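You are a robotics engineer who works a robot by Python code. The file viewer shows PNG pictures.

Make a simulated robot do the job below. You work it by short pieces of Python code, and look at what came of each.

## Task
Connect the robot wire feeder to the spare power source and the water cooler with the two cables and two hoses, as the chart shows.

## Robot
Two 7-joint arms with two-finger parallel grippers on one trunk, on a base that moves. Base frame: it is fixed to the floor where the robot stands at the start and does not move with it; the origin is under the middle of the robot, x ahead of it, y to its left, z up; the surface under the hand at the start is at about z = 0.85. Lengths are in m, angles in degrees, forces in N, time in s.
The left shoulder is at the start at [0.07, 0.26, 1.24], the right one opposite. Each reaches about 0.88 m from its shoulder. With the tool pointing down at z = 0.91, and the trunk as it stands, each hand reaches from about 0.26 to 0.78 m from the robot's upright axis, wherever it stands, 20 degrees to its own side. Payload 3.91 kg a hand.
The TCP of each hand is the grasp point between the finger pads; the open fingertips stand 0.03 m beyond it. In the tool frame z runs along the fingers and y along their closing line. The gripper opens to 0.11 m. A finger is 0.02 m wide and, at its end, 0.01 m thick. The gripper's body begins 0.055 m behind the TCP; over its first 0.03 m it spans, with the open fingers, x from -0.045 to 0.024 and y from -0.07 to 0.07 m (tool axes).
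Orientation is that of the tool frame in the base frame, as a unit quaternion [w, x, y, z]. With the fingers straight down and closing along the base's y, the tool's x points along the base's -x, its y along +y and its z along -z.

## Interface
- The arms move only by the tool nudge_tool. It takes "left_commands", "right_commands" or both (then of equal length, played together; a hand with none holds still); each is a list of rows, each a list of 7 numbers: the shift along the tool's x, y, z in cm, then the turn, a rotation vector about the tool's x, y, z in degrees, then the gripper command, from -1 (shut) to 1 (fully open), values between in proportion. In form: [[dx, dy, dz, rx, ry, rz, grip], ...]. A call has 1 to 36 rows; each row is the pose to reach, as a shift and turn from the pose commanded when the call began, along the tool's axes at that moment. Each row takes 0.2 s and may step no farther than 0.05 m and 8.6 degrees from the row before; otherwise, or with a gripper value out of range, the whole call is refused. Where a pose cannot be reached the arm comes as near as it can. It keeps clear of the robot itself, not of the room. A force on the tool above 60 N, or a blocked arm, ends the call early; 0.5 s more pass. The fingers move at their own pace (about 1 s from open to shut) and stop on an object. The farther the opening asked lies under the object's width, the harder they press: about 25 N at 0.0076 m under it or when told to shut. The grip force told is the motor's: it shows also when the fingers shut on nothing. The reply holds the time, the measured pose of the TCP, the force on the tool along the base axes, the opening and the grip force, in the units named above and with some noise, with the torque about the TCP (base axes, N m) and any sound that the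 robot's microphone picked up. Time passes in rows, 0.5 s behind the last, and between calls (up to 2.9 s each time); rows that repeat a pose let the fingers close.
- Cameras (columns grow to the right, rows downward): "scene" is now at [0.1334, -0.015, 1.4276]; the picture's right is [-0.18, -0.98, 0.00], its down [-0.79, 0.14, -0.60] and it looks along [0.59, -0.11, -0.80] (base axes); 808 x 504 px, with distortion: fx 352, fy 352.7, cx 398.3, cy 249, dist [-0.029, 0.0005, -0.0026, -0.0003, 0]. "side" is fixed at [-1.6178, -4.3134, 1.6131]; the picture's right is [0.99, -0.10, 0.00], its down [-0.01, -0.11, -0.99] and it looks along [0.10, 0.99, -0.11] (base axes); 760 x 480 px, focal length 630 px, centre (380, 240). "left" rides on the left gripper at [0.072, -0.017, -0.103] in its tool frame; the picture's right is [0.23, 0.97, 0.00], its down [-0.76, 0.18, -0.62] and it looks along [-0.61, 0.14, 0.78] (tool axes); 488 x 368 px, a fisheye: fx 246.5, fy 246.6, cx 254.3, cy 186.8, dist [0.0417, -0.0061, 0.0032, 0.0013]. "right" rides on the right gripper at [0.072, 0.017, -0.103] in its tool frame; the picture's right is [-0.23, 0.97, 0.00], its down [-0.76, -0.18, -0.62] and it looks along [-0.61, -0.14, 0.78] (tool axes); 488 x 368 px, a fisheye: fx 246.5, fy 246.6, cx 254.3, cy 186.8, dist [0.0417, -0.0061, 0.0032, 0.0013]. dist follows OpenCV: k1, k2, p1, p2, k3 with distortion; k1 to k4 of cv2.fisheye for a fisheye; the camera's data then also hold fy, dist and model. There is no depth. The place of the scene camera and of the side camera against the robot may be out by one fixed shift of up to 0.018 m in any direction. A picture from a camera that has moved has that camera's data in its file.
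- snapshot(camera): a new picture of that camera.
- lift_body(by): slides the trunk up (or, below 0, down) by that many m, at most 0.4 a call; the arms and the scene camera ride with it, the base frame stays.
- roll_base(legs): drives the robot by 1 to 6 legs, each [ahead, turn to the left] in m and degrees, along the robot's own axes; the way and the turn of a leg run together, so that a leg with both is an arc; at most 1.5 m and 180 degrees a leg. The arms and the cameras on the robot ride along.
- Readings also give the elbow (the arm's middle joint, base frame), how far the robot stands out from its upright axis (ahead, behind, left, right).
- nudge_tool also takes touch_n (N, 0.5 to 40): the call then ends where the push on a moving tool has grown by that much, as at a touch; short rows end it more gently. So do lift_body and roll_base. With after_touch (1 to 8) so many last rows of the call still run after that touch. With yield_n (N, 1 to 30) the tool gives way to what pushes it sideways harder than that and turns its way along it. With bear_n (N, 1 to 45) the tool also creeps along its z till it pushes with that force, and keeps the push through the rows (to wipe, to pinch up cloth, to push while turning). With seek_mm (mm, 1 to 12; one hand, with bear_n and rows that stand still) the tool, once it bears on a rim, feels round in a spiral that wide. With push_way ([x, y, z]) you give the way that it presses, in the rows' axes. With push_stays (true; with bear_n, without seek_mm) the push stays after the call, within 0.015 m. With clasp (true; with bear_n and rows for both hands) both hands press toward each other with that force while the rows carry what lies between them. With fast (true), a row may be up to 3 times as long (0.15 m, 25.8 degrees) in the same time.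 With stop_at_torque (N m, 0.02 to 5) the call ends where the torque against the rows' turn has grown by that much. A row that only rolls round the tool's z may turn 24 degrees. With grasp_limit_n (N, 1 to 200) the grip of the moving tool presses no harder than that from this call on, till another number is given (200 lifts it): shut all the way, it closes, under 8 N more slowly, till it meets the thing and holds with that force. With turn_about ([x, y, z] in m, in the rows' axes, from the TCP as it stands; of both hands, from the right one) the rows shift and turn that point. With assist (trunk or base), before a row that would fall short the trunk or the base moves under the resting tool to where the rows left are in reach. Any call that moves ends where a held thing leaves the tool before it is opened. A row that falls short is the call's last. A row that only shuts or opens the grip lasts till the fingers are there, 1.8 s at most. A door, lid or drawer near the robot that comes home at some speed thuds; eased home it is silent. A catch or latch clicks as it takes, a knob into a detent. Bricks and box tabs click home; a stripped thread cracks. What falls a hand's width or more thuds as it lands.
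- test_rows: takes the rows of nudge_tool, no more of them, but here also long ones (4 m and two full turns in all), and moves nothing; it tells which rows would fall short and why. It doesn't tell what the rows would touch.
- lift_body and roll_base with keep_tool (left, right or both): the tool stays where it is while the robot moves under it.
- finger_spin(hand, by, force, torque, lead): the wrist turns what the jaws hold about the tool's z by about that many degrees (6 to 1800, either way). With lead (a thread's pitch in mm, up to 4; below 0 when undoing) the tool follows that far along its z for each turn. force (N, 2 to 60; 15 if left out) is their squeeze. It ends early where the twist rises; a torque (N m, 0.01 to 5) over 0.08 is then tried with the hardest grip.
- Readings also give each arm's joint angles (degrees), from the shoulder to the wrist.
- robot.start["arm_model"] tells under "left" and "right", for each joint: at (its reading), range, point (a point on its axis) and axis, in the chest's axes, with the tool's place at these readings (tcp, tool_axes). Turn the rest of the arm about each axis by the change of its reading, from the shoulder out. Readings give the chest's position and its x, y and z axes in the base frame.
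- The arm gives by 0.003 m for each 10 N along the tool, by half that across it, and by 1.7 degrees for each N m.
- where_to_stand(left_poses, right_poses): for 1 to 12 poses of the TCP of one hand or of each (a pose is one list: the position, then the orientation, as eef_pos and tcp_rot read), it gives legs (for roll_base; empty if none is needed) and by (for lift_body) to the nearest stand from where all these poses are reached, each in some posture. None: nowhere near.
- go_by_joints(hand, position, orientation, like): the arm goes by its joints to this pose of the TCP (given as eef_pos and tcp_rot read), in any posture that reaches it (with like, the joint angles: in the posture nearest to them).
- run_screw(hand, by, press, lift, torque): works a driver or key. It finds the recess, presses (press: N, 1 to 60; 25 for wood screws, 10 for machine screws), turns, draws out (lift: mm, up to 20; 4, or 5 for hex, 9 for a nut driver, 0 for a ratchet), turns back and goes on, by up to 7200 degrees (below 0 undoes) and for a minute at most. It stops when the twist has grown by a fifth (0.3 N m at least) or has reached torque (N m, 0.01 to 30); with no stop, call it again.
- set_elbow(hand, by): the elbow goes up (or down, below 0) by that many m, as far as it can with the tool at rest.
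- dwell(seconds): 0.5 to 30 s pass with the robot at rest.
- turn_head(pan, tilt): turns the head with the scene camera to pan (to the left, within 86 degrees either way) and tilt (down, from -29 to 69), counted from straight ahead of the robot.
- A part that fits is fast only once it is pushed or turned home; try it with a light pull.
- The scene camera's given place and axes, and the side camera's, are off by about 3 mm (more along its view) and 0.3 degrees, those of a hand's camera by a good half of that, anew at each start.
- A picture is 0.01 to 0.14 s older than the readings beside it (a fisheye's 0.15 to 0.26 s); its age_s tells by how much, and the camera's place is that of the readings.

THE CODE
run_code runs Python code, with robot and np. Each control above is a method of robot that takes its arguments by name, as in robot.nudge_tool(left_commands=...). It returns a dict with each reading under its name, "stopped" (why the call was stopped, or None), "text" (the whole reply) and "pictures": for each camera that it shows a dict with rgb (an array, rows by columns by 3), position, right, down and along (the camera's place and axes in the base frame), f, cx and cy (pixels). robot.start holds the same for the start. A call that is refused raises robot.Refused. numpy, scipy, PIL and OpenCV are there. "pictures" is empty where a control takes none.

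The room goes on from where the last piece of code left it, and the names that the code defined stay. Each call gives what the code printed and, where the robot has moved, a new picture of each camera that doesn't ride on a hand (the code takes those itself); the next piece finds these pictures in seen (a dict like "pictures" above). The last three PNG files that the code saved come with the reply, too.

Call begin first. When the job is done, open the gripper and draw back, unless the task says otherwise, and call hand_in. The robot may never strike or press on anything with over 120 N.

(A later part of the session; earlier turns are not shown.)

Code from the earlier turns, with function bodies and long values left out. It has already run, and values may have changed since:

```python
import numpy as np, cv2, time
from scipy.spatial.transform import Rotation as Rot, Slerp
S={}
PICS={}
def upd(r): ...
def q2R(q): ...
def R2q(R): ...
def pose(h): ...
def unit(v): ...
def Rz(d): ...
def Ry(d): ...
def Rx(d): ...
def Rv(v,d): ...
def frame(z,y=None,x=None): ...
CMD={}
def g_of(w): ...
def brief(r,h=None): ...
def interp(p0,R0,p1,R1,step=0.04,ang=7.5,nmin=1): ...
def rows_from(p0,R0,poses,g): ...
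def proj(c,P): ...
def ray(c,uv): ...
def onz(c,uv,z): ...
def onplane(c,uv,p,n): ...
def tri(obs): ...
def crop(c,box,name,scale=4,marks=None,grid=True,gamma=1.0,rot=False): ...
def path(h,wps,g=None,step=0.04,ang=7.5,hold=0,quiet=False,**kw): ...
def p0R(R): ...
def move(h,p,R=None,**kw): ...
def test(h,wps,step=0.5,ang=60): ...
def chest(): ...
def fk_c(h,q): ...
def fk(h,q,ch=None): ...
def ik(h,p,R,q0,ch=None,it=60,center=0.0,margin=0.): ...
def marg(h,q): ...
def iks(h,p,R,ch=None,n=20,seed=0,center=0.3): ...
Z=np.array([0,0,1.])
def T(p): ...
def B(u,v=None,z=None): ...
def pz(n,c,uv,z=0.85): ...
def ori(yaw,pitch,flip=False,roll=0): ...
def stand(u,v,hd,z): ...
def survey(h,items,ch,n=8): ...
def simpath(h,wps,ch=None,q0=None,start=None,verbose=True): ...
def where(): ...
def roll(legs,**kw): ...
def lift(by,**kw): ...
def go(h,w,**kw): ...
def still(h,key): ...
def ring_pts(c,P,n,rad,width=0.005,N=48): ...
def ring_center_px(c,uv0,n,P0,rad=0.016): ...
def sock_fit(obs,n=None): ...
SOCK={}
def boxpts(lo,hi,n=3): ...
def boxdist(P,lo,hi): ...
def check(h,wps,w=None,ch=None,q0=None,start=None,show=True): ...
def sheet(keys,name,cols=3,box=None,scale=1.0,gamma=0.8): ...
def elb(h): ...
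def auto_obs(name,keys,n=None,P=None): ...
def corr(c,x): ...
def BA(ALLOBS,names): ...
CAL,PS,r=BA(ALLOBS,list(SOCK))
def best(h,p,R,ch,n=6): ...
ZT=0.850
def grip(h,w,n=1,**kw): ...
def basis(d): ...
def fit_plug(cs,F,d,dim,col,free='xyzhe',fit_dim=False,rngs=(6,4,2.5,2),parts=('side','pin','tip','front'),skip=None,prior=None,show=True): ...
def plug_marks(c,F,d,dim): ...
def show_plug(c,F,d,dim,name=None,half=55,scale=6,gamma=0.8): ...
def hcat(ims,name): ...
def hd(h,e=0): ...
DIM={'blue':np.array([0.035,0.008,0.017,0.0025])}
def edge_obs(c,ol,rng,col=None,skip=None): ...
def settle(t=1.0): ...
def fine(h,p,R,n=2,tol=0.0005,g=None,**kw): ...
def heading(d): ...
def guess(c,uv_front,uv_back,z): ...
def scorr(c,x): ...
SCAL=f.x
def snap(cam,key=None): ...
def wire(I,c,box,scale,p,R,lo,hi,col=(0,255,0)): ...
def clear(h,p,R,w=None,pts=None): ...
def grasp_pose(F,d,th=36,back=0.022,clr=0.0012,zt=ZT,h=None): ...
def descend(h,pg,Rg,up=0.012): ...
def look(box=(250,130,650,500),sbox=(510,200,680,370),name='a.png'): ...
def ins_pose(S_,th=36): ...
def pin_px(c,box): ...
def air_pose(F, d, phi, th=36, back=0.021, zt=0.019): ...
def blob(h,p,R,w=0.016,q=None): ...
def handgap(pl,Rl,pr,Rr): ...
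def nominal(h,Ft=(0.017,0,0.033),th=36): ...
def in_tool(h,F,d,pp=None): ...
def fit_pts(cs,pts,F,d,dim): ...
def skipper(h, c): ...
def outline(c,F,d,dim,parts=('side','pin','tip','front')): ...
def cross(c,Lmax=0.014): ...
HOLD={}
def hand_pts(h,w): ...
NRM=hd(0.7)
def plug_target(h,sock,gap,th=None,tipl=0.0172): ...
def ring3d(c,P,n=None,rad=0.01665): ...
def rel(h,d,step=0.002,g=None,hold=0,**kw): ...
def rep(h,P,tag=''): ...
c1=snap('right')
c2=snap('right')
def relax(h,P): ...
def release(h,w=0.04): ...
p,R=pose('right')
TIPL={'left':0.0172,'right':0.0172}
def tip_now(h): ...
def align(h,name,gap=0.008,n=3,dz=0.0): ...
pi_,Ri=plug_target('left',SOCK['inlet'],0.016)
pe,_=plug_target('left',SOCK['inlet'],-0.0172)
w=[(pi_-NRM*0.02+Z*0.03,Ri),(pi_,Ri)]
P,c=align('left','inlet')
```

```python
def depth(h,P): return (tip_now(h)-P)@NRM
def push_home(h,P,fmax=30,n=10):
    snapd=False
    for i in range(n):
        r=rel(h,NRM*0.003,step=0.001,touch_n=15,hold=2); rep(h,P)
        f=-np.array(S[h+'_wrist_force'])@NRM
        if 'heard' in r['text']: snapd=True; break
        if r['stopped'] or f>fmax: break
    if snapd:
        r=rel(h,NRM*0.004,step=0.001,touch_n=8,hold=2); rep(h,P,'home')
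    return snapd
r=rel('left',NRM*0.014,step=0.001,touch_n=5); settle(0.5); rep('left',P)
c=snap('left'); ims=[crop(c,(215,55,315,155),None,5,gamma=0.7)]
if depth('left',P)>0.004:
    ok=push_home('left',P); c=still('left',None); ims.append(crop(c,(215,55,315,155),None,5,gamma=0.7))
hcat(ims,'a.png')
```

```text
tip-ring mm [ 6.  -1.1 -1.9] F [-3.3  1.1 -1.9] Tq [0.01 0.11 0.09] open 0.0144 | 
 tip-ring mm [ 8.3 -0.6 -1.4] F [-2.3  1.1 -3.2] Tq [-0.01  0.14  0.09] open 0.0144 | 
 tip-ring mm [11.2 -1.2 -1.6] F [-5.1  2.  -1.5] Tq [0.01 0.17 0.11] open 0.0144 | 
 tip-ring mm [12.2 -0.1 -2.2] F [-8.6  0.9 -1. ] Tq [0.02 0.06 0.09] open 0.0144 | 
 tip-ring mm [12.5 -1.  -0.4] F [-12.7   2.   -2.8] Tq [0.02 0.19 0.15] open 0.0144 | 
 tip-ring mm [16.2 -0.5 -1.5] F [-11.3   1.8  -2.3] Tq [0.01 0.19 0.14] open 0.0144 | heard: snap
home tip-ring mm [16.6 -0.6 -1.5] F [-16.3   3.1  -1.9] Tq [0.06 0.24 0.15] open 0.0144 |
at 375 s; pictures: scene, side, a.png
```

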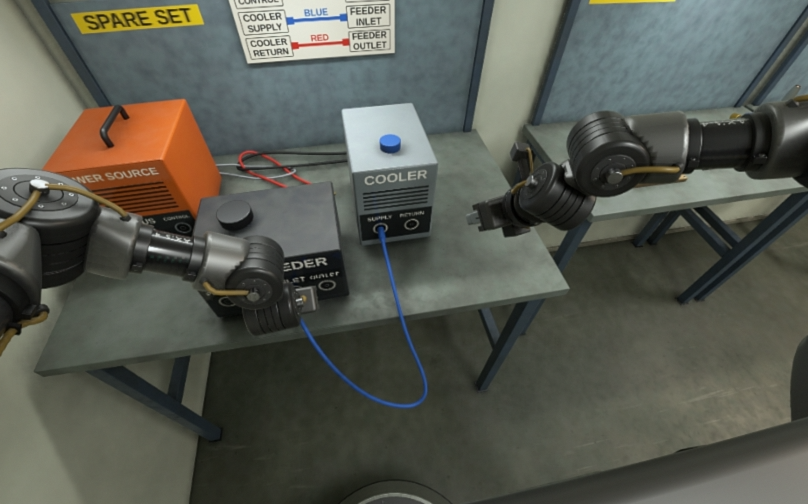

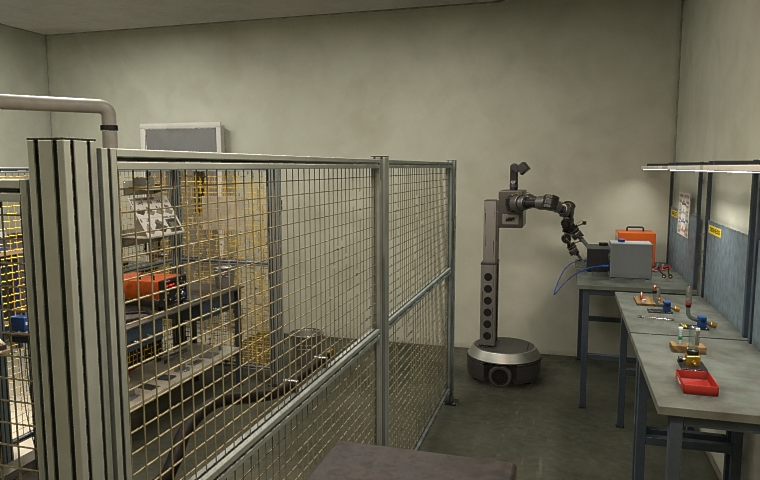

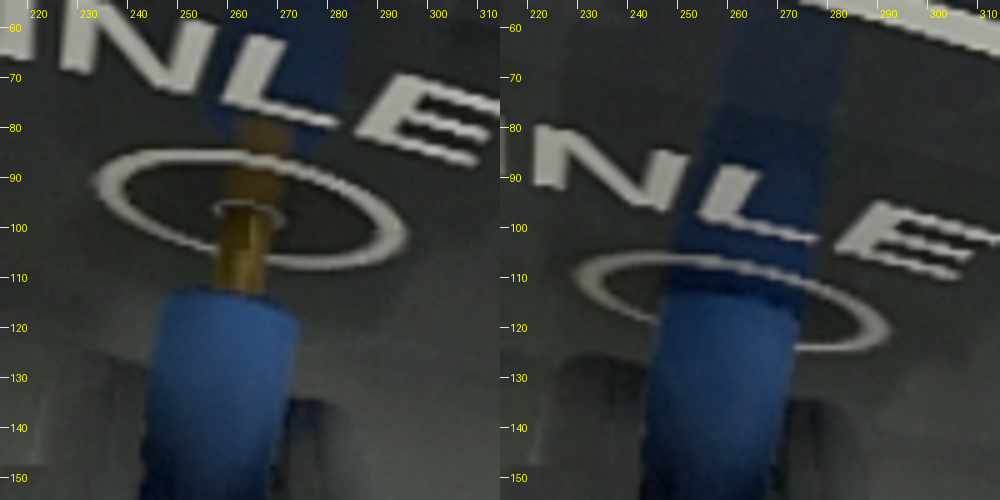

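```python
def pull_test(h,P,fp=3.5):
    for i in range(9):
        r=rel(h,-NRM*0.002,step=0.001,hold=3); f=np.array(S[h+'_wrist_force'])@NRM
        if f>fp or 'heard' in r['text']: break
    rep(h,P,'pull'); c=snap(h)
    rel(h,NRM*0.003,step=0.001,touch_n=10,hold=2); relax(h,P); return c
c1=pull_test('left',P); release('left')
c2=still('left','i7')
p,R=pose('left'); w=[(p+B(-0.01,0.01,0.08),R),(B(0.2,0.36,1.27),ori(-5,25))]; check('left',w); go('left',w,quiet=True); elb('left')
hcat([crop(c,(200,55,320,175),None,4,gamma=0.7) for c in(c1,c2)],'a.png')
```

```text
pull tip-ring mm [16.5 -0.7 -1.4] F [ 5.9  2.  -1.9] Tq [ 0.04 -0.    0.1 ] open 0.0144 | 
relaxed tip-ring mm [16.5 -0.6 -1.4] F [-2.8  0.5 -2.1] Tq [-0.    0.06  0.09] open 0.0144 | 
t=385.5 stopped=None
  left p=[0.3572, 0.1962, 0.9288] q=[0.062, 0.932, -0.171, 0.315] F=[0.0, -0.2, -0.1] T=[0.01, -0.03, 0.01] open=0.0405 gf=0.0 j=[81.9, 11.6, -124.6, 100.0, -53.4, -51.1, -2.6]
  >> left joints allow a turn about the tool's z of: [180.0, -360.0]
opening 0.0405 gf 0.1
None
clearance [(0.027, 'finger/feeder'), (0.076, 'body/feeder'), (0.101, 'wrist/feeder'), (0.112, 'cam/feeder')] q [ 131.   25. -111.  128.  -69.    2.    8.]
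left j [130.6, 25.7, -109.9, 127.9, -69.5, 3.1, 6.9] elbow [0.063 0.599 1.579] left extent v 0.677
at 391 s; pictures: scene, side, a.png
```

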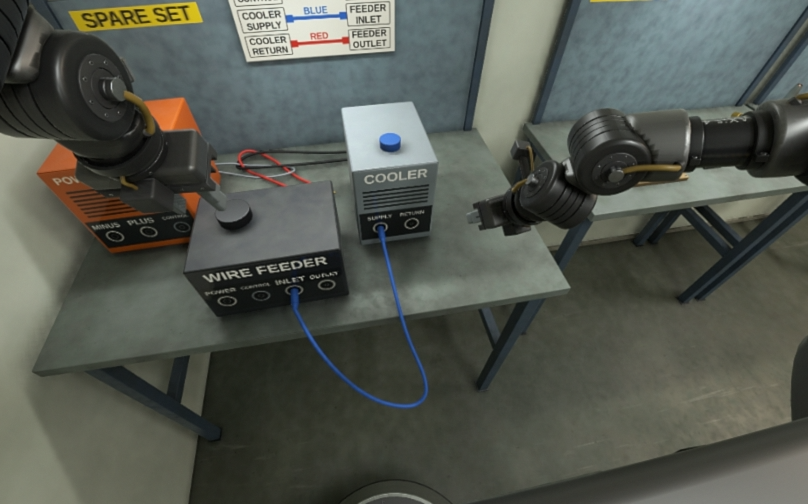

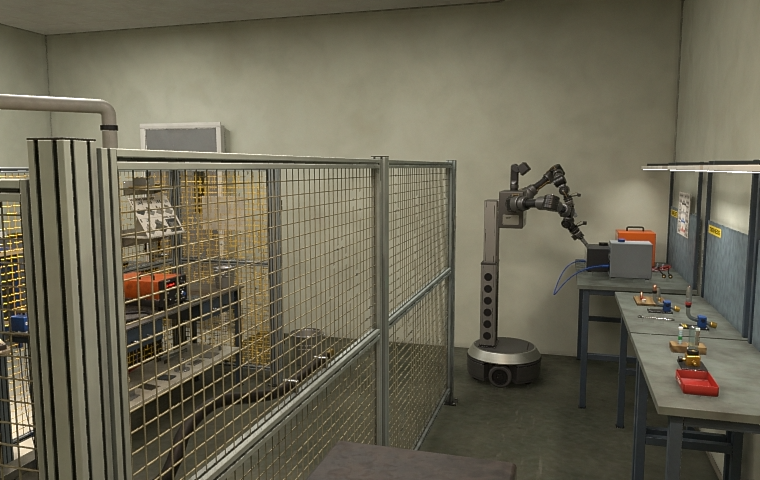

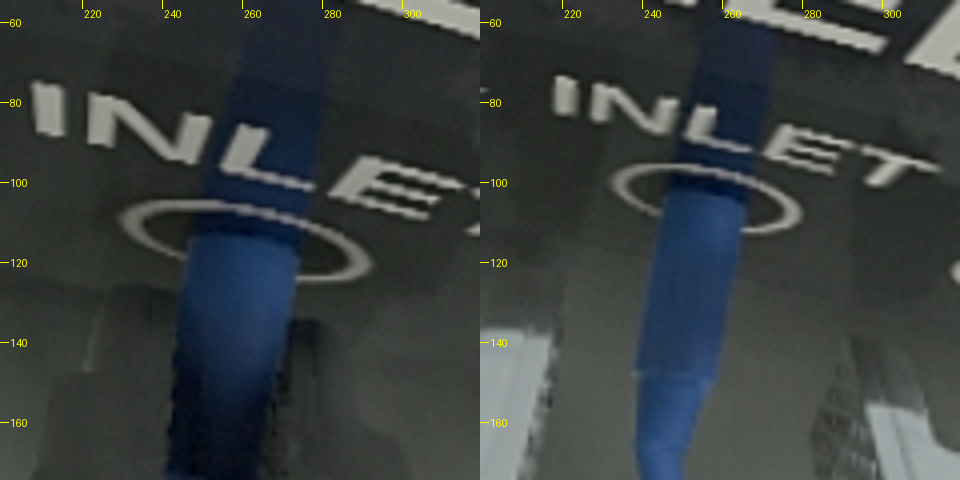

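```python
c=corr(PICS['l2'],CAL['left'])
for n,uv in [('B1 tip',(426,218)),('B1 front',(419,214)),('B1 back',(401,203)),('B2 tip',(421,237)),('G1 back',(141,84)),('grey loop',(297,198)),('red loop',(228,97)),('black loop',(200,124))]: pz(n,c,uv,0.863)
pB,RB=B(0.795,0.105,0.883),ori(-90,36)
print(clear('left',pB,RB,0.045)[:4])
for u in(0.03,0.08):
  for hdg in(0,-15,-30,-40):
    for z in(1.25,1.32):
        ch=stand(u,0.21,hdg,z); q=best('left',pB,RB,ch)
        if q is not None: print(u,hdg,z,q.round(0),round(marg('left',q)),clear('left',pB,RB,0.045,fk('left',q,ch)[2])[1:4])
```

```text
B1 tip [0.8412 0.042  0.863 ]
B1 front [0.8426 0.0648 0.863 ]
B1 back [0.8475 0.1185 0.863 ]
B2 tip [0.8008 0.0465 0.863 ]
G1 back [0.8758 0.625  0.863 ]
grey loop [0.786  0.3216 0.863 ]
red loop [0.9038 0.4787 0.863 ]
black loop [0.8425 0.5021 0.863 ]
[(0.003, 'finger', 'table'), (0.022, 'body', 'cooler'), (0.044, 'finger', 'cooler'), (0.045, 'body', 'table')]
0.03 -30 1.25 [  80.   31. -104.   49.  -39.   28. -121.] 43 [(0.022, 'body', 'cooler'), (0.044, 'finger', 'cooler'), (0.045, 'body', 'table')]
0.03 -30 1.32 [  73.   25. -109.   35.  -31.   34. -121.] 33 [(0.022, 'body', 'cooler'), (0.039, 'fore', 'cooler'), (0.044, 'finger', 'cooler')]
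0.03 -40 1.25 [  76.   51.  -97.   65.  -39.   20. -120.] 45 [(0.022, 'body', 'cooler'), (0.044, 'finger', 'cooler'), (0.045, 'body', 'table')]
0.03 -40 1.32 [  69.   45. -100.   55.  -31.   23. -122.] 47 [(0.022, 'body', 'cooler'), (0.044, 'finger', 'cooler'), (0.045, 'body', 'table')]
0.08 -15 1.25 [  81.    8. -110.   38.  -38.   32. -120.] 31 [(0.022, 'body', 'cooler'), (0.042, 'fore', 'cooler'), (0.044, 'finger', 'cooler')]
0.08 -15 1.32 [  73.    0. -126.   20.  -20.   45. -109.] 18 [(0.022, 'body', 'cooler'), (0.035, 'fore', 'cooler'), (0.044, 'finger', 'cooler')]
0.08 -30 1.25 [  77.   38.  -97.   67.  -41.   15. -118.] 43 [(0.022, 'body', 'cooler'), (0.044, 'finger', 'cooler'), (0.045, 'body', 'table')]
0.08 -30 1.32 [  71.   34. -100.   58.  -34.   18. -121.] 47 [(0.022, 'body', 'cooler'), (0.044, 'finger', 'cooler'), (0.045, 'body', 'table')]
0.08 -40 1.25 [  73.   56.  -92.   80.  -40.   10. -116.] 44 [(0.022, 'body', 'cooler'), (0.044, 'finger', 'cooler'), (0.045, 'body', 'table')]
0.08 -40 1.32 [  66.   51.  -95.   71.  -32.   12. -119.] 52 [(0.022, 'body', 'cooler'), (0.044, 'finger', 'cooler'), (0.045, 'body', 'table')]
at 391 s; pictures: none, as the robot has not moved
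```

```python
cs=scorr(seen['scene'],SCAL); sd=seen['side']
P,e=tri([(cs,(410,406)),(sd,(555,294))]); print('blue apex',T(P),e)
g6=PICS['g6']; print('column foot',[ (T(onz(g6,uv,0.3))-[-0.1589,0.2074,0]).round(3) for uv in[(376,44),(376,102)]],'base front',T(onz(g6,(290,80),0.3))-[-0.1589,0.2074,0])
w=[(B(0.2,-0.12,1.3),ori(-5,25))]; check('right',w); go('right',w,quiet=True); elb('right')
```

```text
blue apex [0.0813 0.0985 0.6957] [5.4, 1.7]
column foot [array([-0.045, -0.124,  0.3  ]), array([-0.039,  0.082,  0.3  ])] base front [ 0.2574 -0.0426  0.3   ]
clearance [(0.155, 'finger/cooler'), (0.215, 'body/cooler'), (0.224, 'finger/cap'), (0.238, 'cam/cooler')] q [ 135.   47. -113.  126.  -77.    7.  -10.]
right j [138.4, 46.3, -118.3, 126.9, -73.0, 5.6, -8.9] elbow [-0.036 -0.313  1.561] left extent v 0.676
at 394 s; pictures: scene, side
```

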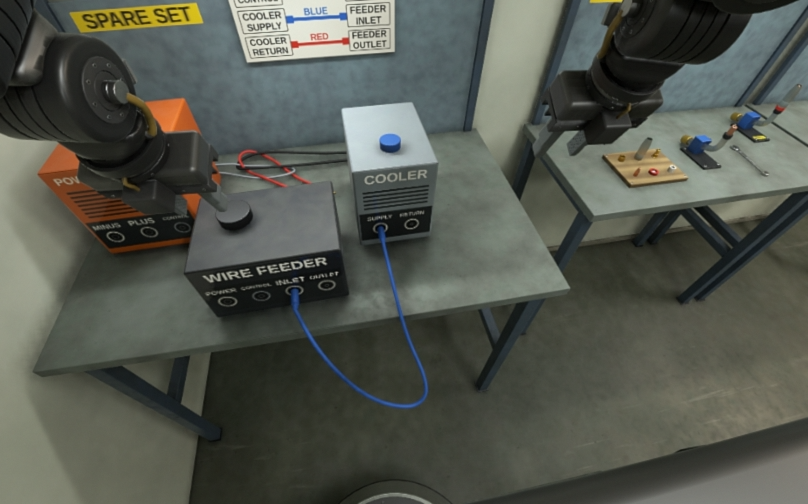

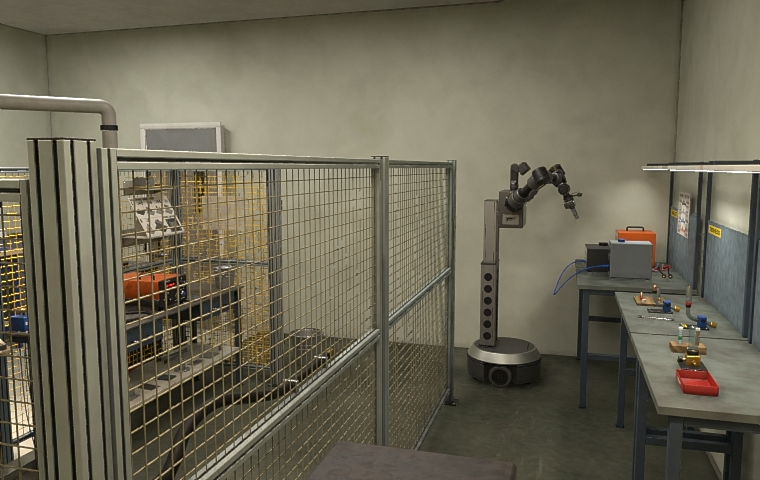

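```python
roll([[0.32,0],[0,-34]])
upd(robot.turn_head(pan=40,tilt=45))
w=[(B(0.66,0.2,1.25),ori(-70,30)),(B(0.79,0.14,1.17),ori(-90,36)),(B(0.795,0.11,0.96),ori(-90,36))]
check('left',w,w=0.05); simpath('left',w); test('left',w)
```

```text
t=397.8 stopped=None
  left p=[0.5103, -0.1464, 1.271] q=[0.109, 0.842, -0.494, 0.186] F=[-0.3, 0.0, -0.2] T=[0.0, -0.01, -0.02] open=0.0405 gf=0.0 j=[130.3, 25.6, -109.9, 127.8, -69.6, 3.0, 6.9]
  right p=[0.1104, -0.416, 1.2958] q=[0.109, 0.841, -0.494, 0.191] F=[-0.2, 0.8, 0.0] T=[0.01, -0.03, -0.03] open=0.0408 gf=0.1 j=[138.4, 46.4, -118.3, 126.9, -73.1, 5.6, -9.0]
stand [  0.0332   0.1989 -35.4   ] chest z 1.3591
clearance [(0.02, 'body/cooler'), (0.039, 'finger/cooler'), (0.047, 'wrist/cooler'), (0.052, 'fore/cooler')] q [  74.   43.  -99.   57.  -37.   22. -123.]
   [0.66 0.2  1.25] [ 120.   67. -103.  119.  -69.    7.  -69.] minmarg 14 err [0.    0.002] elbow [0.56 0.55 1.44]
   [0.79 0.14 1.17] [  99.   54. -100.   76.  -56.   23. -114.] minmarg 19 err [0.    0.002] elbow [0.61 0.46 1.39]
   [0.795 0.11  0.96 ] [  74.   43.  -98.   57.  -38.   22. -123.] minmarg 31 err [0.    0.002] elbow [0.61 0.4  1.27]
every row is in reach
at 399 s; pictures: scene, side
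```

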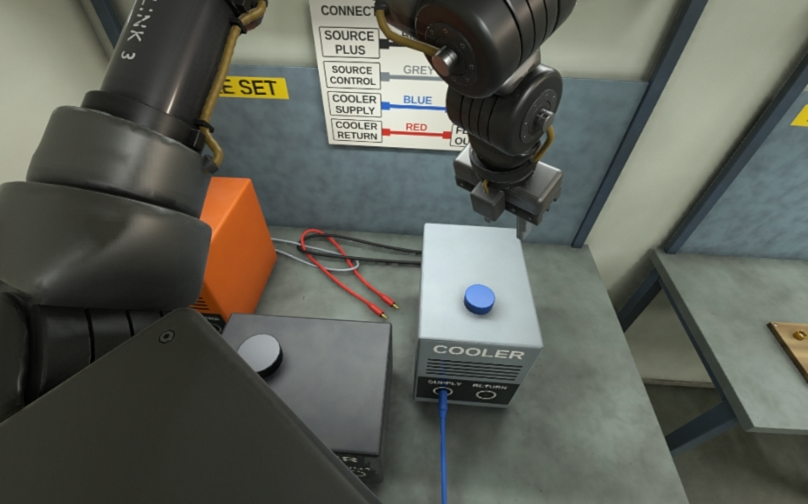

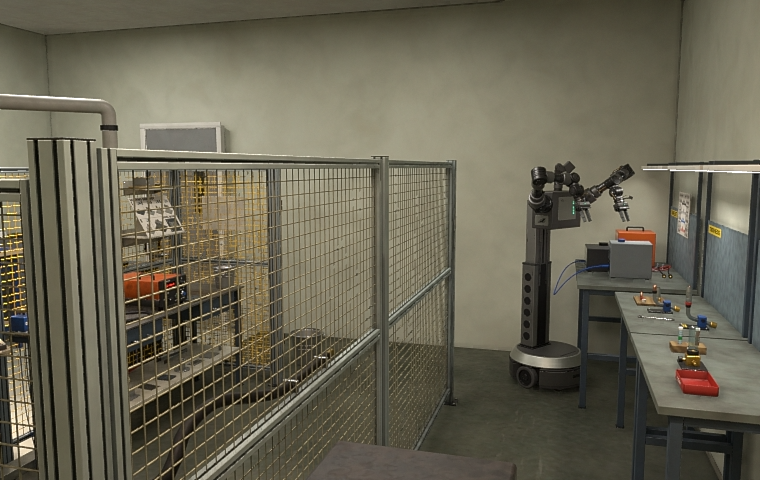

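```python
def scorr(c,x,hdg=None):
    hdg=where()[2] if hdg is None else hdg
    d=corr(c,np.r_[0,0,0,x[3:6]]); d['position']=c['position']+Rz(hdg+1.6)@B(np.array(x[:3])/1000); return d
lift(-0.04)
w=[(B(0.66,0.2,1.23),ori(-70,30)),(B(0.79,0.14,1.15),ori(-90,36))]
check('left',w,w=0.05); go('left',w,g=g_of(0.05)); elb('left')
c1=still('left','b1')
go('left',[(B(0.798,0.11,0.95),ori(-90,36))],touch_n=6,step=0.02); elb('left')
c2=still('left','b2')
hcat([crop(c1,(100,0,400,230),None,2.3,gamma=0.8),crop(c2,(100,0,400,230),None,2.3,gamma=0.8)],'a.png')
```

```text
t=400.5 stopped=None
  left p=[0.5119, -0.1473, 1.2304] q=[0.109, 0.843, -0.493, 0.185] F=[-0.5, -1.1, -0.8] T=[0.04, 0.01, 0.02] open=0.0405 gf=0.1 j=[129.9, 25.5, -110.1, 127.9, -69.5, 2.5, 7.0]
  right p=[0.1107, -0.4165, 1.256] q=[0.11, 0.841, -0.493, 0.192] F=[-0.1, 0.2, 0.0] T=[0.0, -0.01, -0.01] open=0.0408 gf=0.2 j=[137.9, 46.5, -118.2, 127.0, -73.1, 5.2, -9.0]
chest z 1.3224
clearance [(0.047, 'finger/cooler'), (0.061, 'body/back'), (0.064, 'fore/back'), (0.066, 'wrist/back')] q [ 102.   54. -103.   77.  -56.   25. -113.]
t=403.7 stopped=None
  left p=[0.7853, -0.1594, 1.1522] q=[-0.255, -0.533, 0.788, -0.174] F=[-1.1, 0.2, 0.2] T=[0.01, -0.04, 0.01] open=0.0501 gf=0.0 j=[110.9, 52.2, -119.0, 78.6, -44.9, 29.6, -106.6]
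  >> left joints allow a turn about the tool's z of: [80.0, -300.0]
left j [110.9, 52.2, -119.0, 78.6, -44.9, 29.6, -106.6] elbow [0.604 0.457 1.393] left extent v 0.818
t=413.4 stopped=None
  left p=[0.7827, -0.19, 0.9508] q=[-0.255, -0.533, 0.788, -0.174] F=[0.4, 0.3, 1.2] T=[-0.02, -0.01, 0.06] open=0.0501 gf=0.0 j=[83.8, 43.5, -117.5, 63.1, -25.3, 25.9, -110.8]
  >> left joints allow a turn about the tool's z of: [80.0, -330.0]
left j [83.8, 43.5, -117.5, 63.1, -25.3, 25.9, -110.8] elbow [0.619 0.399 1.284] left extent v 0.777
at 414 s; pictures: scene, side, a.png
```

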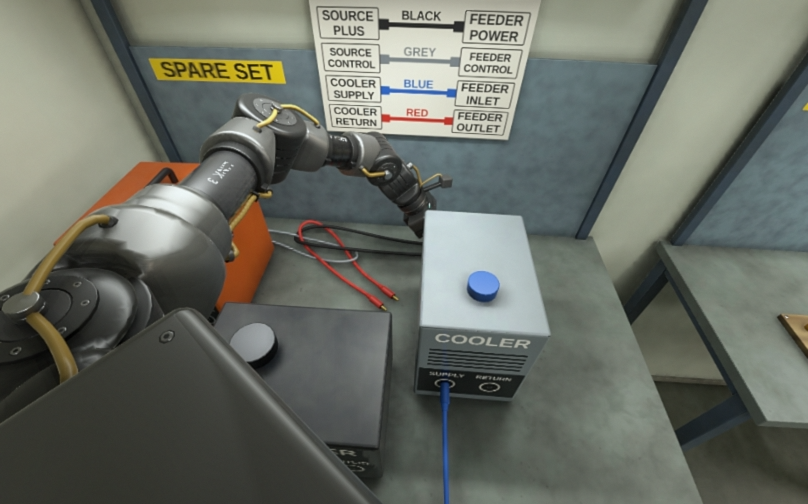

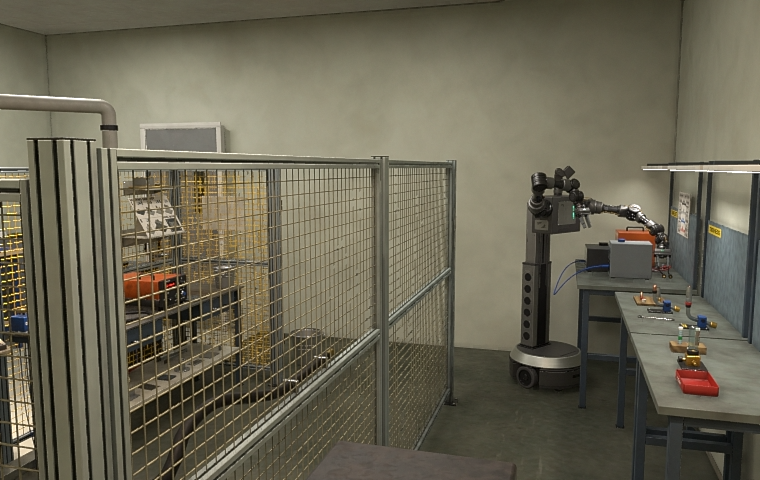

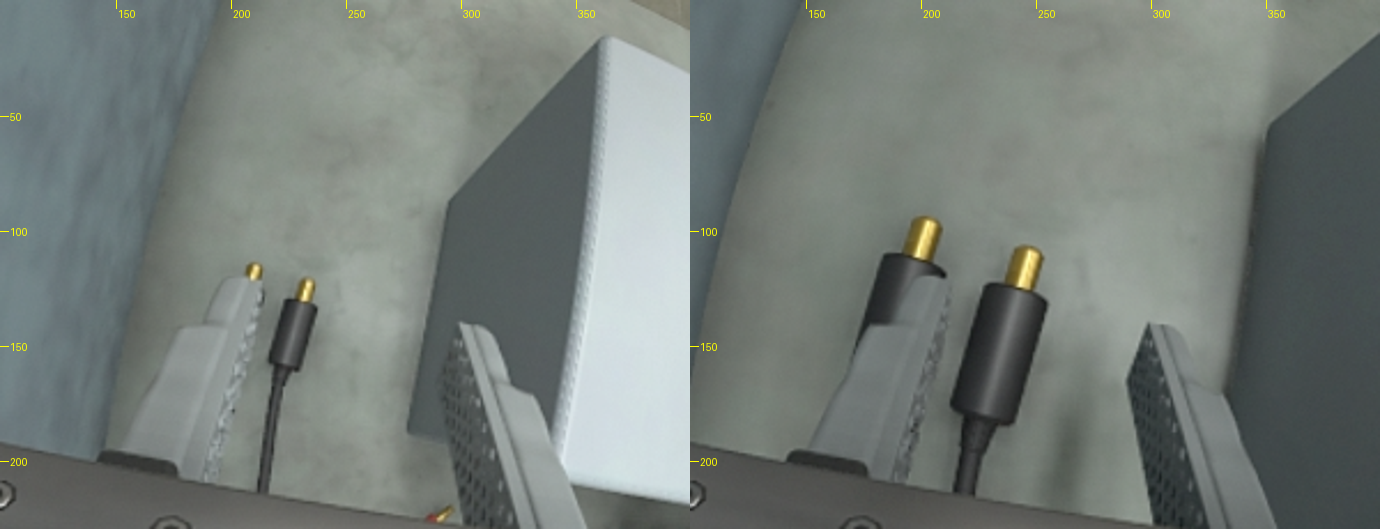

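```python
F,d=guess(c2,(241,127),(227,180),0.8625)
DIM['black']=np.array([0.05,0.0125,0.018,0.0055])
F,d,dm=fit_plug([c1,c2],F,d,DIM['black'],'black',fit_dim=True)
F,d,dm=fit_plug([c2],np.r_[F[:2],0.85+dm[1]],unit([d[0],d[1],0]),dm,'black',fit_dim=True,free='xyh')
Fo,do=guess(c2,(198,113),(181,160),0.8625); print('other',T(Fo),heading(do))
hcat([show_plug(c,F,d,dm,half=h_,scale=260/h_) for c,h_ in((c1,35),(c2,60))],'a.png')
```

```text
F [0.8013 0.0692 0.8392] head -95.3 elev -6.8 dim [0.05   0.0138 0.0223 0.0056] n 78 med 0.16
F [0.8025 0.0733 0.8638] head -95.0 elev 0.0 dim [0.05   0.0127 0.0187 0.0052] n 39 med 0.10
other [0.842  0.0679 0.8625] -98.54883862879925
at 414 s; pictures: a.png
```

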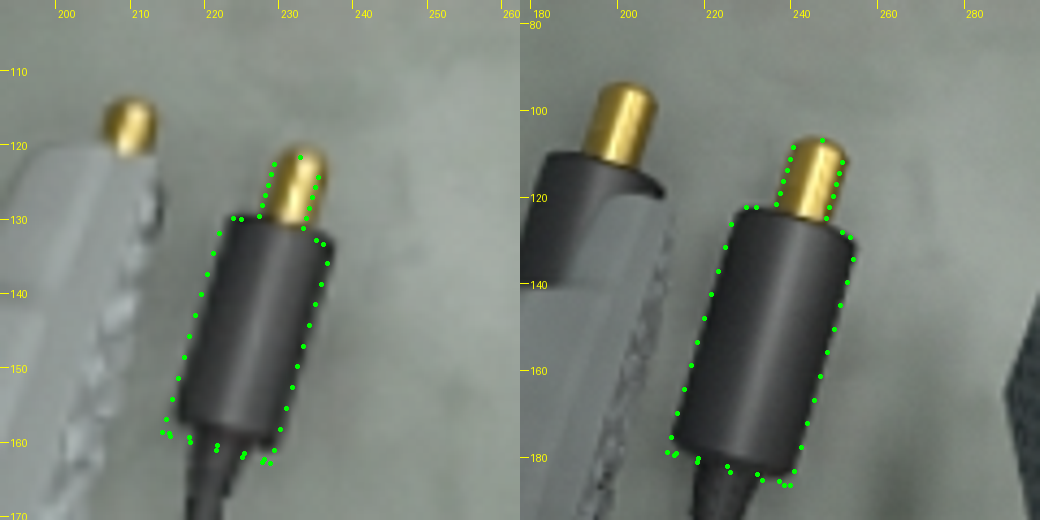

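```python
DIM['black']=np.array([0.049,0.0126,0.0185,0.0053])
YOFF={'left':0.0019,'right':0.0006}
def servo_over(h,F,d,col,up=0.028,back=0.022,side=0.0,th=36,hdg=None,n=3,zt=ZT,zF=None):
    dim=DIM[col]; F=np.array(F); F[2]=zt+dim[1]+0.0005 if zF is None else zF
    for i in range(n+1):
        pg,Rg=grasp_pose(F,d,th,back,h=hdg,zt=zt); pg=pg+Rg[:,1]*(side-YOFF[h])
        settle(0.6); err=pose(h)[0]-(pg+Z*up); ang=np.degrees(Rot.from_matrix(pose(h)[1].T@Rg).magnitude())
        print('err',(T(err)*1000).round(1),'%.1f'%ang)
        if (i and np.linalg.norm(err[:2])<0.0013 and ang<1.5) or i==n: break
        CMD[h]=None; r=move(h,pg+Z*up,Rg,step=0.01,quiet=True,touch_n=6)
        if r['stopped']: print(r['stopped']); break
        c=still(h,None); F,d,_=fit_plug([c],F,d,dim,col,free='xyh')
    return F,d,pg,Rg,c
grip('left',0.04)
print('tool y in bench axes',T(pose('left')[1][:,1]))
F,d,pg,Rg,c=servo_over('left',F,d,'black',up=0.032,back=0.027,side=0.0055)
print(T(pg),clear('left',pg,Rg,0.04)[:3])
show_plug(c,F,d,DIM['black'],'a.png',half=90,scale=4)
```

```text
t=414.6 stopped=None
  left p=[0.7827, -0.1903, 0.9505] q=[-0.255, -0.533, 0.788, -0.174] F=[-0.2, 0.3, -0.2] T=[0.01, -0.04, 0.0] open=0.0405 gf=0.1 j=[83.8, 43.5, -117.6, 62.9, -25.3, 26.0, -110.8]
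  >> left joints allow a turn about the tool's z of: [80.0, -340.0]
tool y in bench axes [-1.      0.0054 -0.0024]
err [-4.2 -1.7 36.6] 4.7
F [0.8022 0.0733 0.8631] head -94.8 elev 0.0 dim [0.049  0.0126 0.0185 0.0053] n 39 med 0.25
err [ 0.2 -0.4  2.2] 0.1
[0.8018 0.1115 0.8819] [(0.002, 'finger', 'table'), (0.03, 'body', 'cooler'), (0.043, 'body', 'back')]
at 418 s; pictures: scene, side, a.png
```

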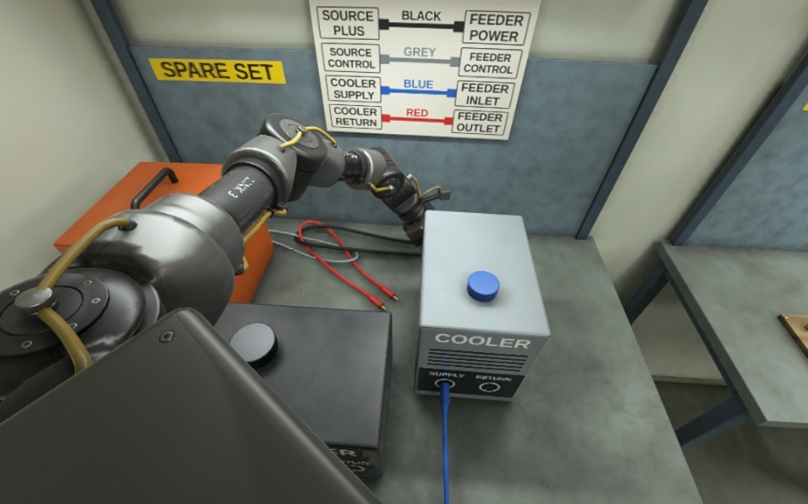

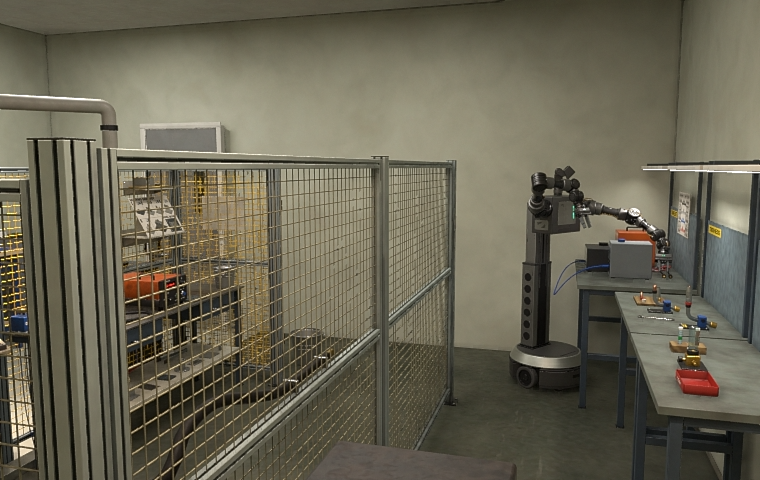

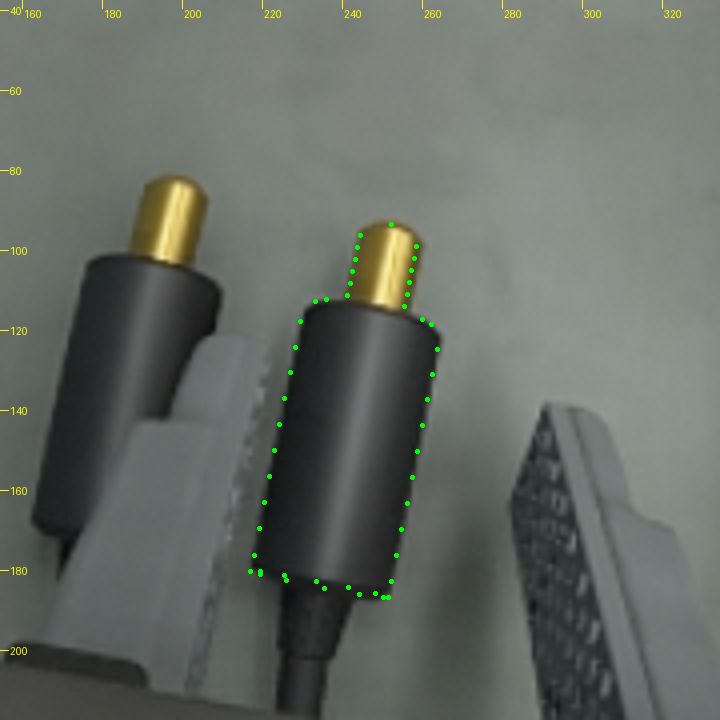

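```python
def down_grip(h,pg):
    dz=pg[2]-pose(h)[0][2]
    r=rel(h,Z*dz,step=0.004,touch_n=5); settle(0.6); print(r['stopped'],'err',(T(pose(h)[0]-pg)*1000).round(1),S[h+'_wrist_force'])
    return pose(h)[0][2]-pg[2]<0.004
ok=down_grip('left',pg); c1=snap('left')
if ok:
    rel('left',-pose('left')[1][:,1]*0.002,step=0.002); grip('left',0); settle(0.5)
c2=snap('left','b3')
hcat([crop(c,(160,50,330,230),None,3.5,gamma=0.8) for c in(c1,c2)],'a.png')
```

```text
None err [ 0.1  0.5 -2.4] [1.1, -0.2, 1.1]
t=422.3 stopped=None
  left p=[0.7889, -0.1901, 0.88] q=[-0.261, -0.503, 0.808, -0.163] F=[1.5, 0.3, 0.8] T=[-0.02, 0.0, 0.03] open=0.0243 gf=24.8 j=[74.2, 35.6, -119.1, 44.6, -19.2, 36.7, -116.0]
  >> left joints allow a turn about the tool's z of: [80.0, -330.0]
at 423 s; pictures: scene, side, a.png
```

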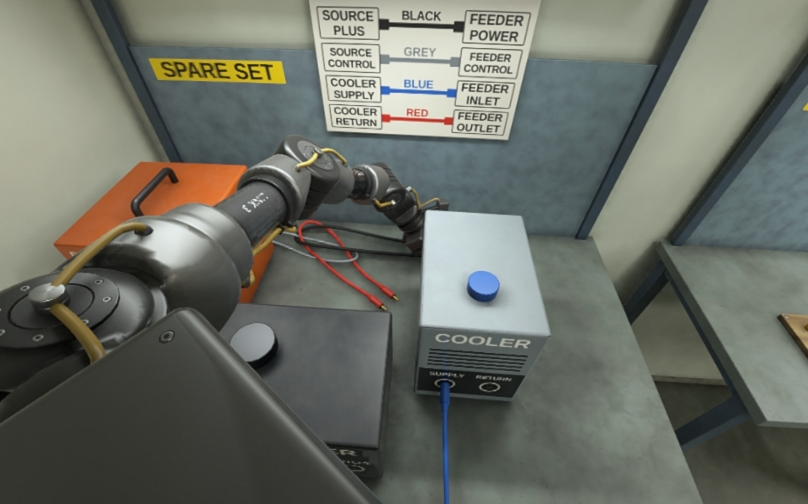

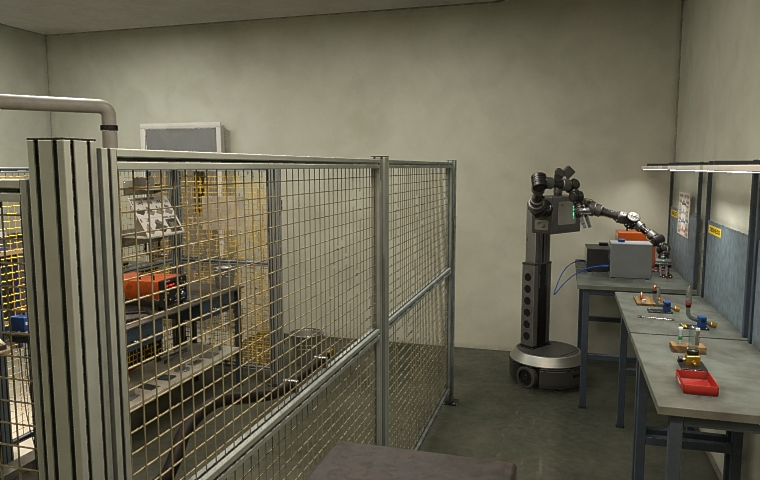

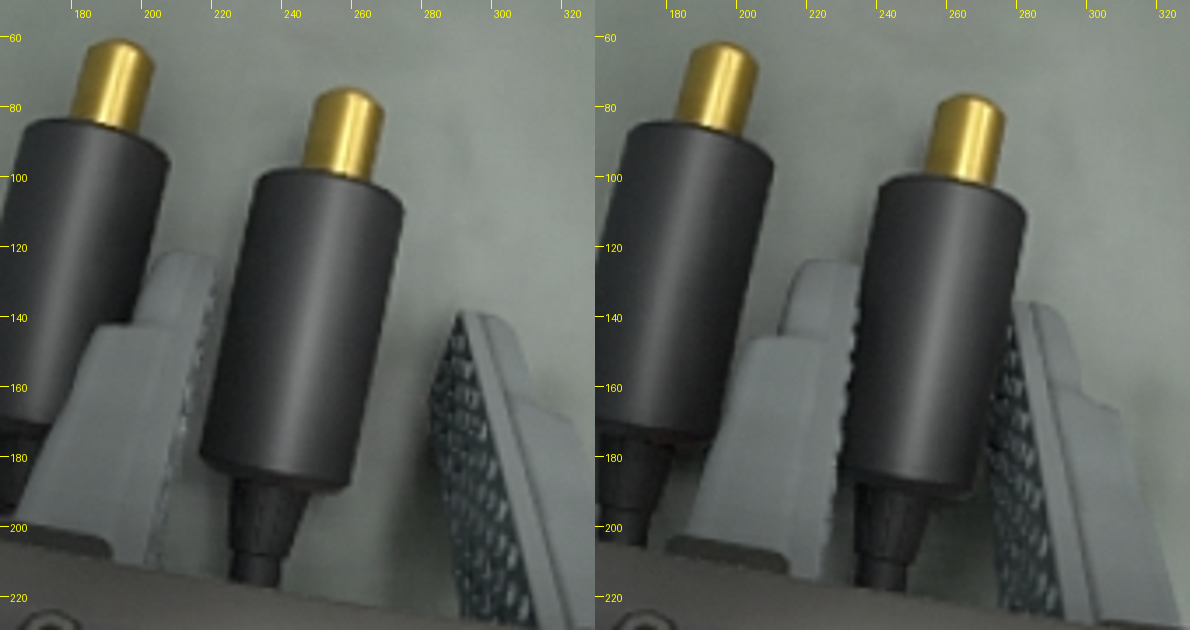

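```python
p,R=pose('left'); CMD['left']=None
F,d,_=fit_plug([c2],np.r_[F[:2],0.863],d,DIM['black']*[1,1.03,1.0,1.03],'black',free='xyh',fit_dim=True); HOLD['left']=in_tool('left',F,d)
w=[(p+B(0,0.005,0.06),R),(B(0.80,0.17,1.08),ori(-90,42)),(B(0.78,0.24,1.2),ori(-70,50)),(B(0.72,0.30,1.26),ori(-45,55))]
check('left',w,w=0.026); simpath('left',w); go('left',w,step=0.02,touch_n=8); elb('left'); settle(1)
cs=snap('scene'); crop(cs,(200,120,480,340),'a.png',4,gamma=0.8)
```

```text
F [0.7986 0.0725 0.863 ] head -92.2 elev 0.0 dim [0.049  0.0133 0.0194 0.0054] n 37 med 0.38
    left F_t [22.5  1.8 37.2] theta 35.8 yaw -2.5 tip_t [36.4  1.  47.3]
clearance [(0.02, 'finger/table'), (0.03, 'body/cooler'), (0.041, 'body/back'), (0.041, 'fore/back')] q [ 97.  90. -75. 125. -59. -11. -65.]
   [0.804 0.117 0.94 ] [  80.   42. -111.   55.  -32.   31. -121.] minmarg 32 err [0.    0.002] elbow [0.62 0.39 1.26]
   [0.8  0.17 1.08] [  89.   59.  -97.   75.  -46.   26. -120.] minmarg 38 err [0.    0.002] elbow [0.6  0.49 1.32]
   [0.78 0.24 1.2 ] [ 92.  77. -82.  99. -50.  11. -97.] minmarg 34 err [0.    0.001] elbow [0.55 0.6  1.33]
   [0.72 0.3  1.26] [ 94.  90. -71. 125. -59. -11. -65.] minmarg 19 err [0.    0.002] elbow [0.49 0.66 1.34]
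t=442.2 stopped=None
  left p=[0.7822, 0.0153, 1.2596] q=[0.256, 0.741, -0.487, 0.386] F=[0.7, -0.8, -3.4] T=[-0.19, -0.06, -0.08] open=0.0242 gf=24.7 j=[118.9, 90.1, -96.6, 125.2, -58.2, -10.8, -66.0]
  >> left joints allow a turn about the tool's z of: [100.0, -230.0]
left j [118.9, 90.1, -96.6, 125.2, -58.2, -10.8, -66.0] elbow [0.487 0.663 1.338] left extent v 0.907
at 443 s; pictures: scene, side, a.png
```

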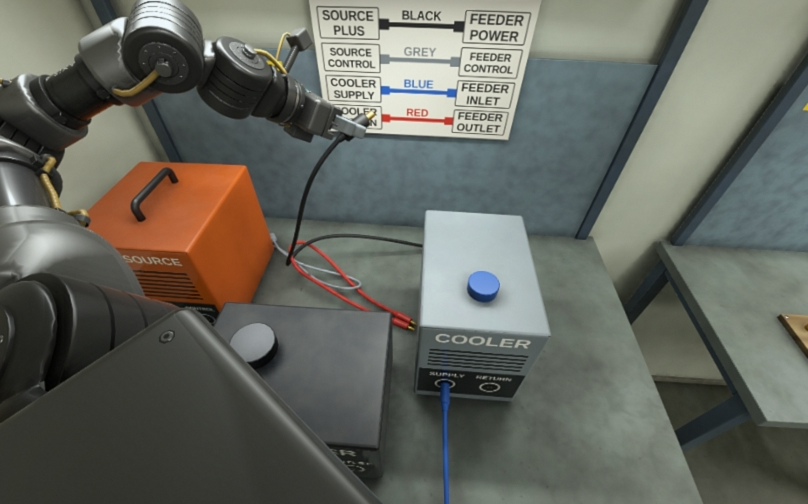

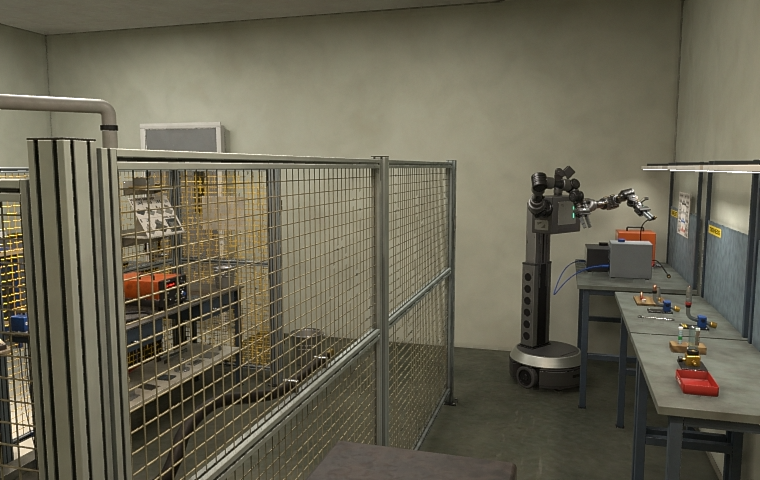

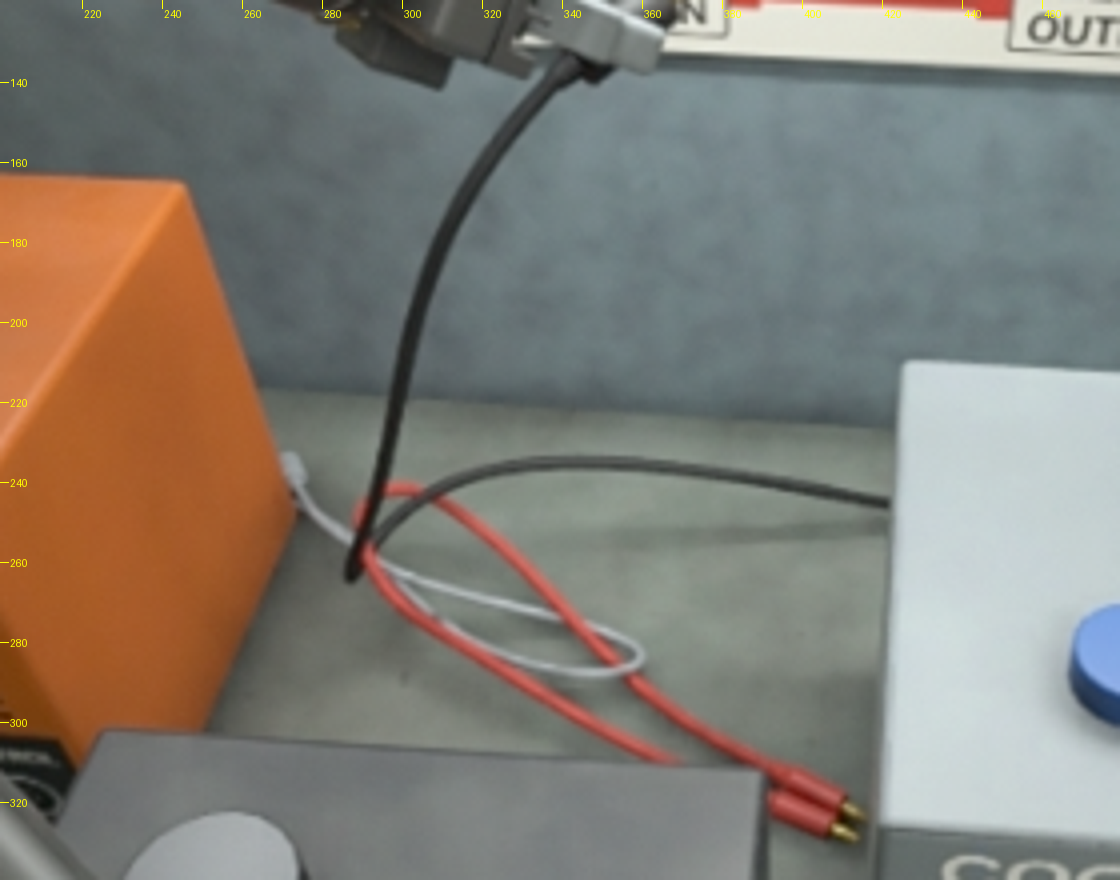

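```python
w=[(B(0.70,0.38,1.34),ori(-35,70)),(B(0.655,0.42,1.45),ori(-30,85))]
check('left',w,w=0.026); simpath('left',w); go('left',w,step=0.02,touch_n=8); elb('left'); settle(1)
cs=snap('scene'); crop(cs,(180,60,480,340),'a.png',3,gamma=0.8)
```

```text
clearance [(0.101, 'upper/wall'), (0.113, 'fore/wall'), (0.122, 'cam/lamp'), (0.126, 'finger/lamp')] q [106. 107. -49. 137. -63. -12. -54.]
   [0.7  0.38 1.34] [111. 103. -74. 133. -59. -13. -63.] minmarg 11 err [0.    0.003] elbow [0.41 0.71 1.31]
   [0.655 0.42  1.45 ] [ 99. 109. -46. 137. -58. -12. -55.] minmarg 7 err [0.    0.003] elbow [0.37 0.73 1.33]
t=453.4 stopped=None
  left p=[0.7664, 0.1504, 1.4509] q=[0.295, 0.665, -0.321, 0.607] F=[0.4, -0.1, -1.4] T=[-0.06, -0.05, -0.02] open=0.0242 gf=25.3 j=[130.4, 103.9, -65.4, 136.9, -72.7, -11.0, -54.9]
  >> left joints allow a turn about the tool's z of: [110.0, -220.0]
left j [130.4, 103.9, -65.4, 136.9, -72.7, -11.0, -54.9] elbow [0.411 0.709 1.299] left extent v 0.907
at 454 s; pictures: scene, side, a.png
```

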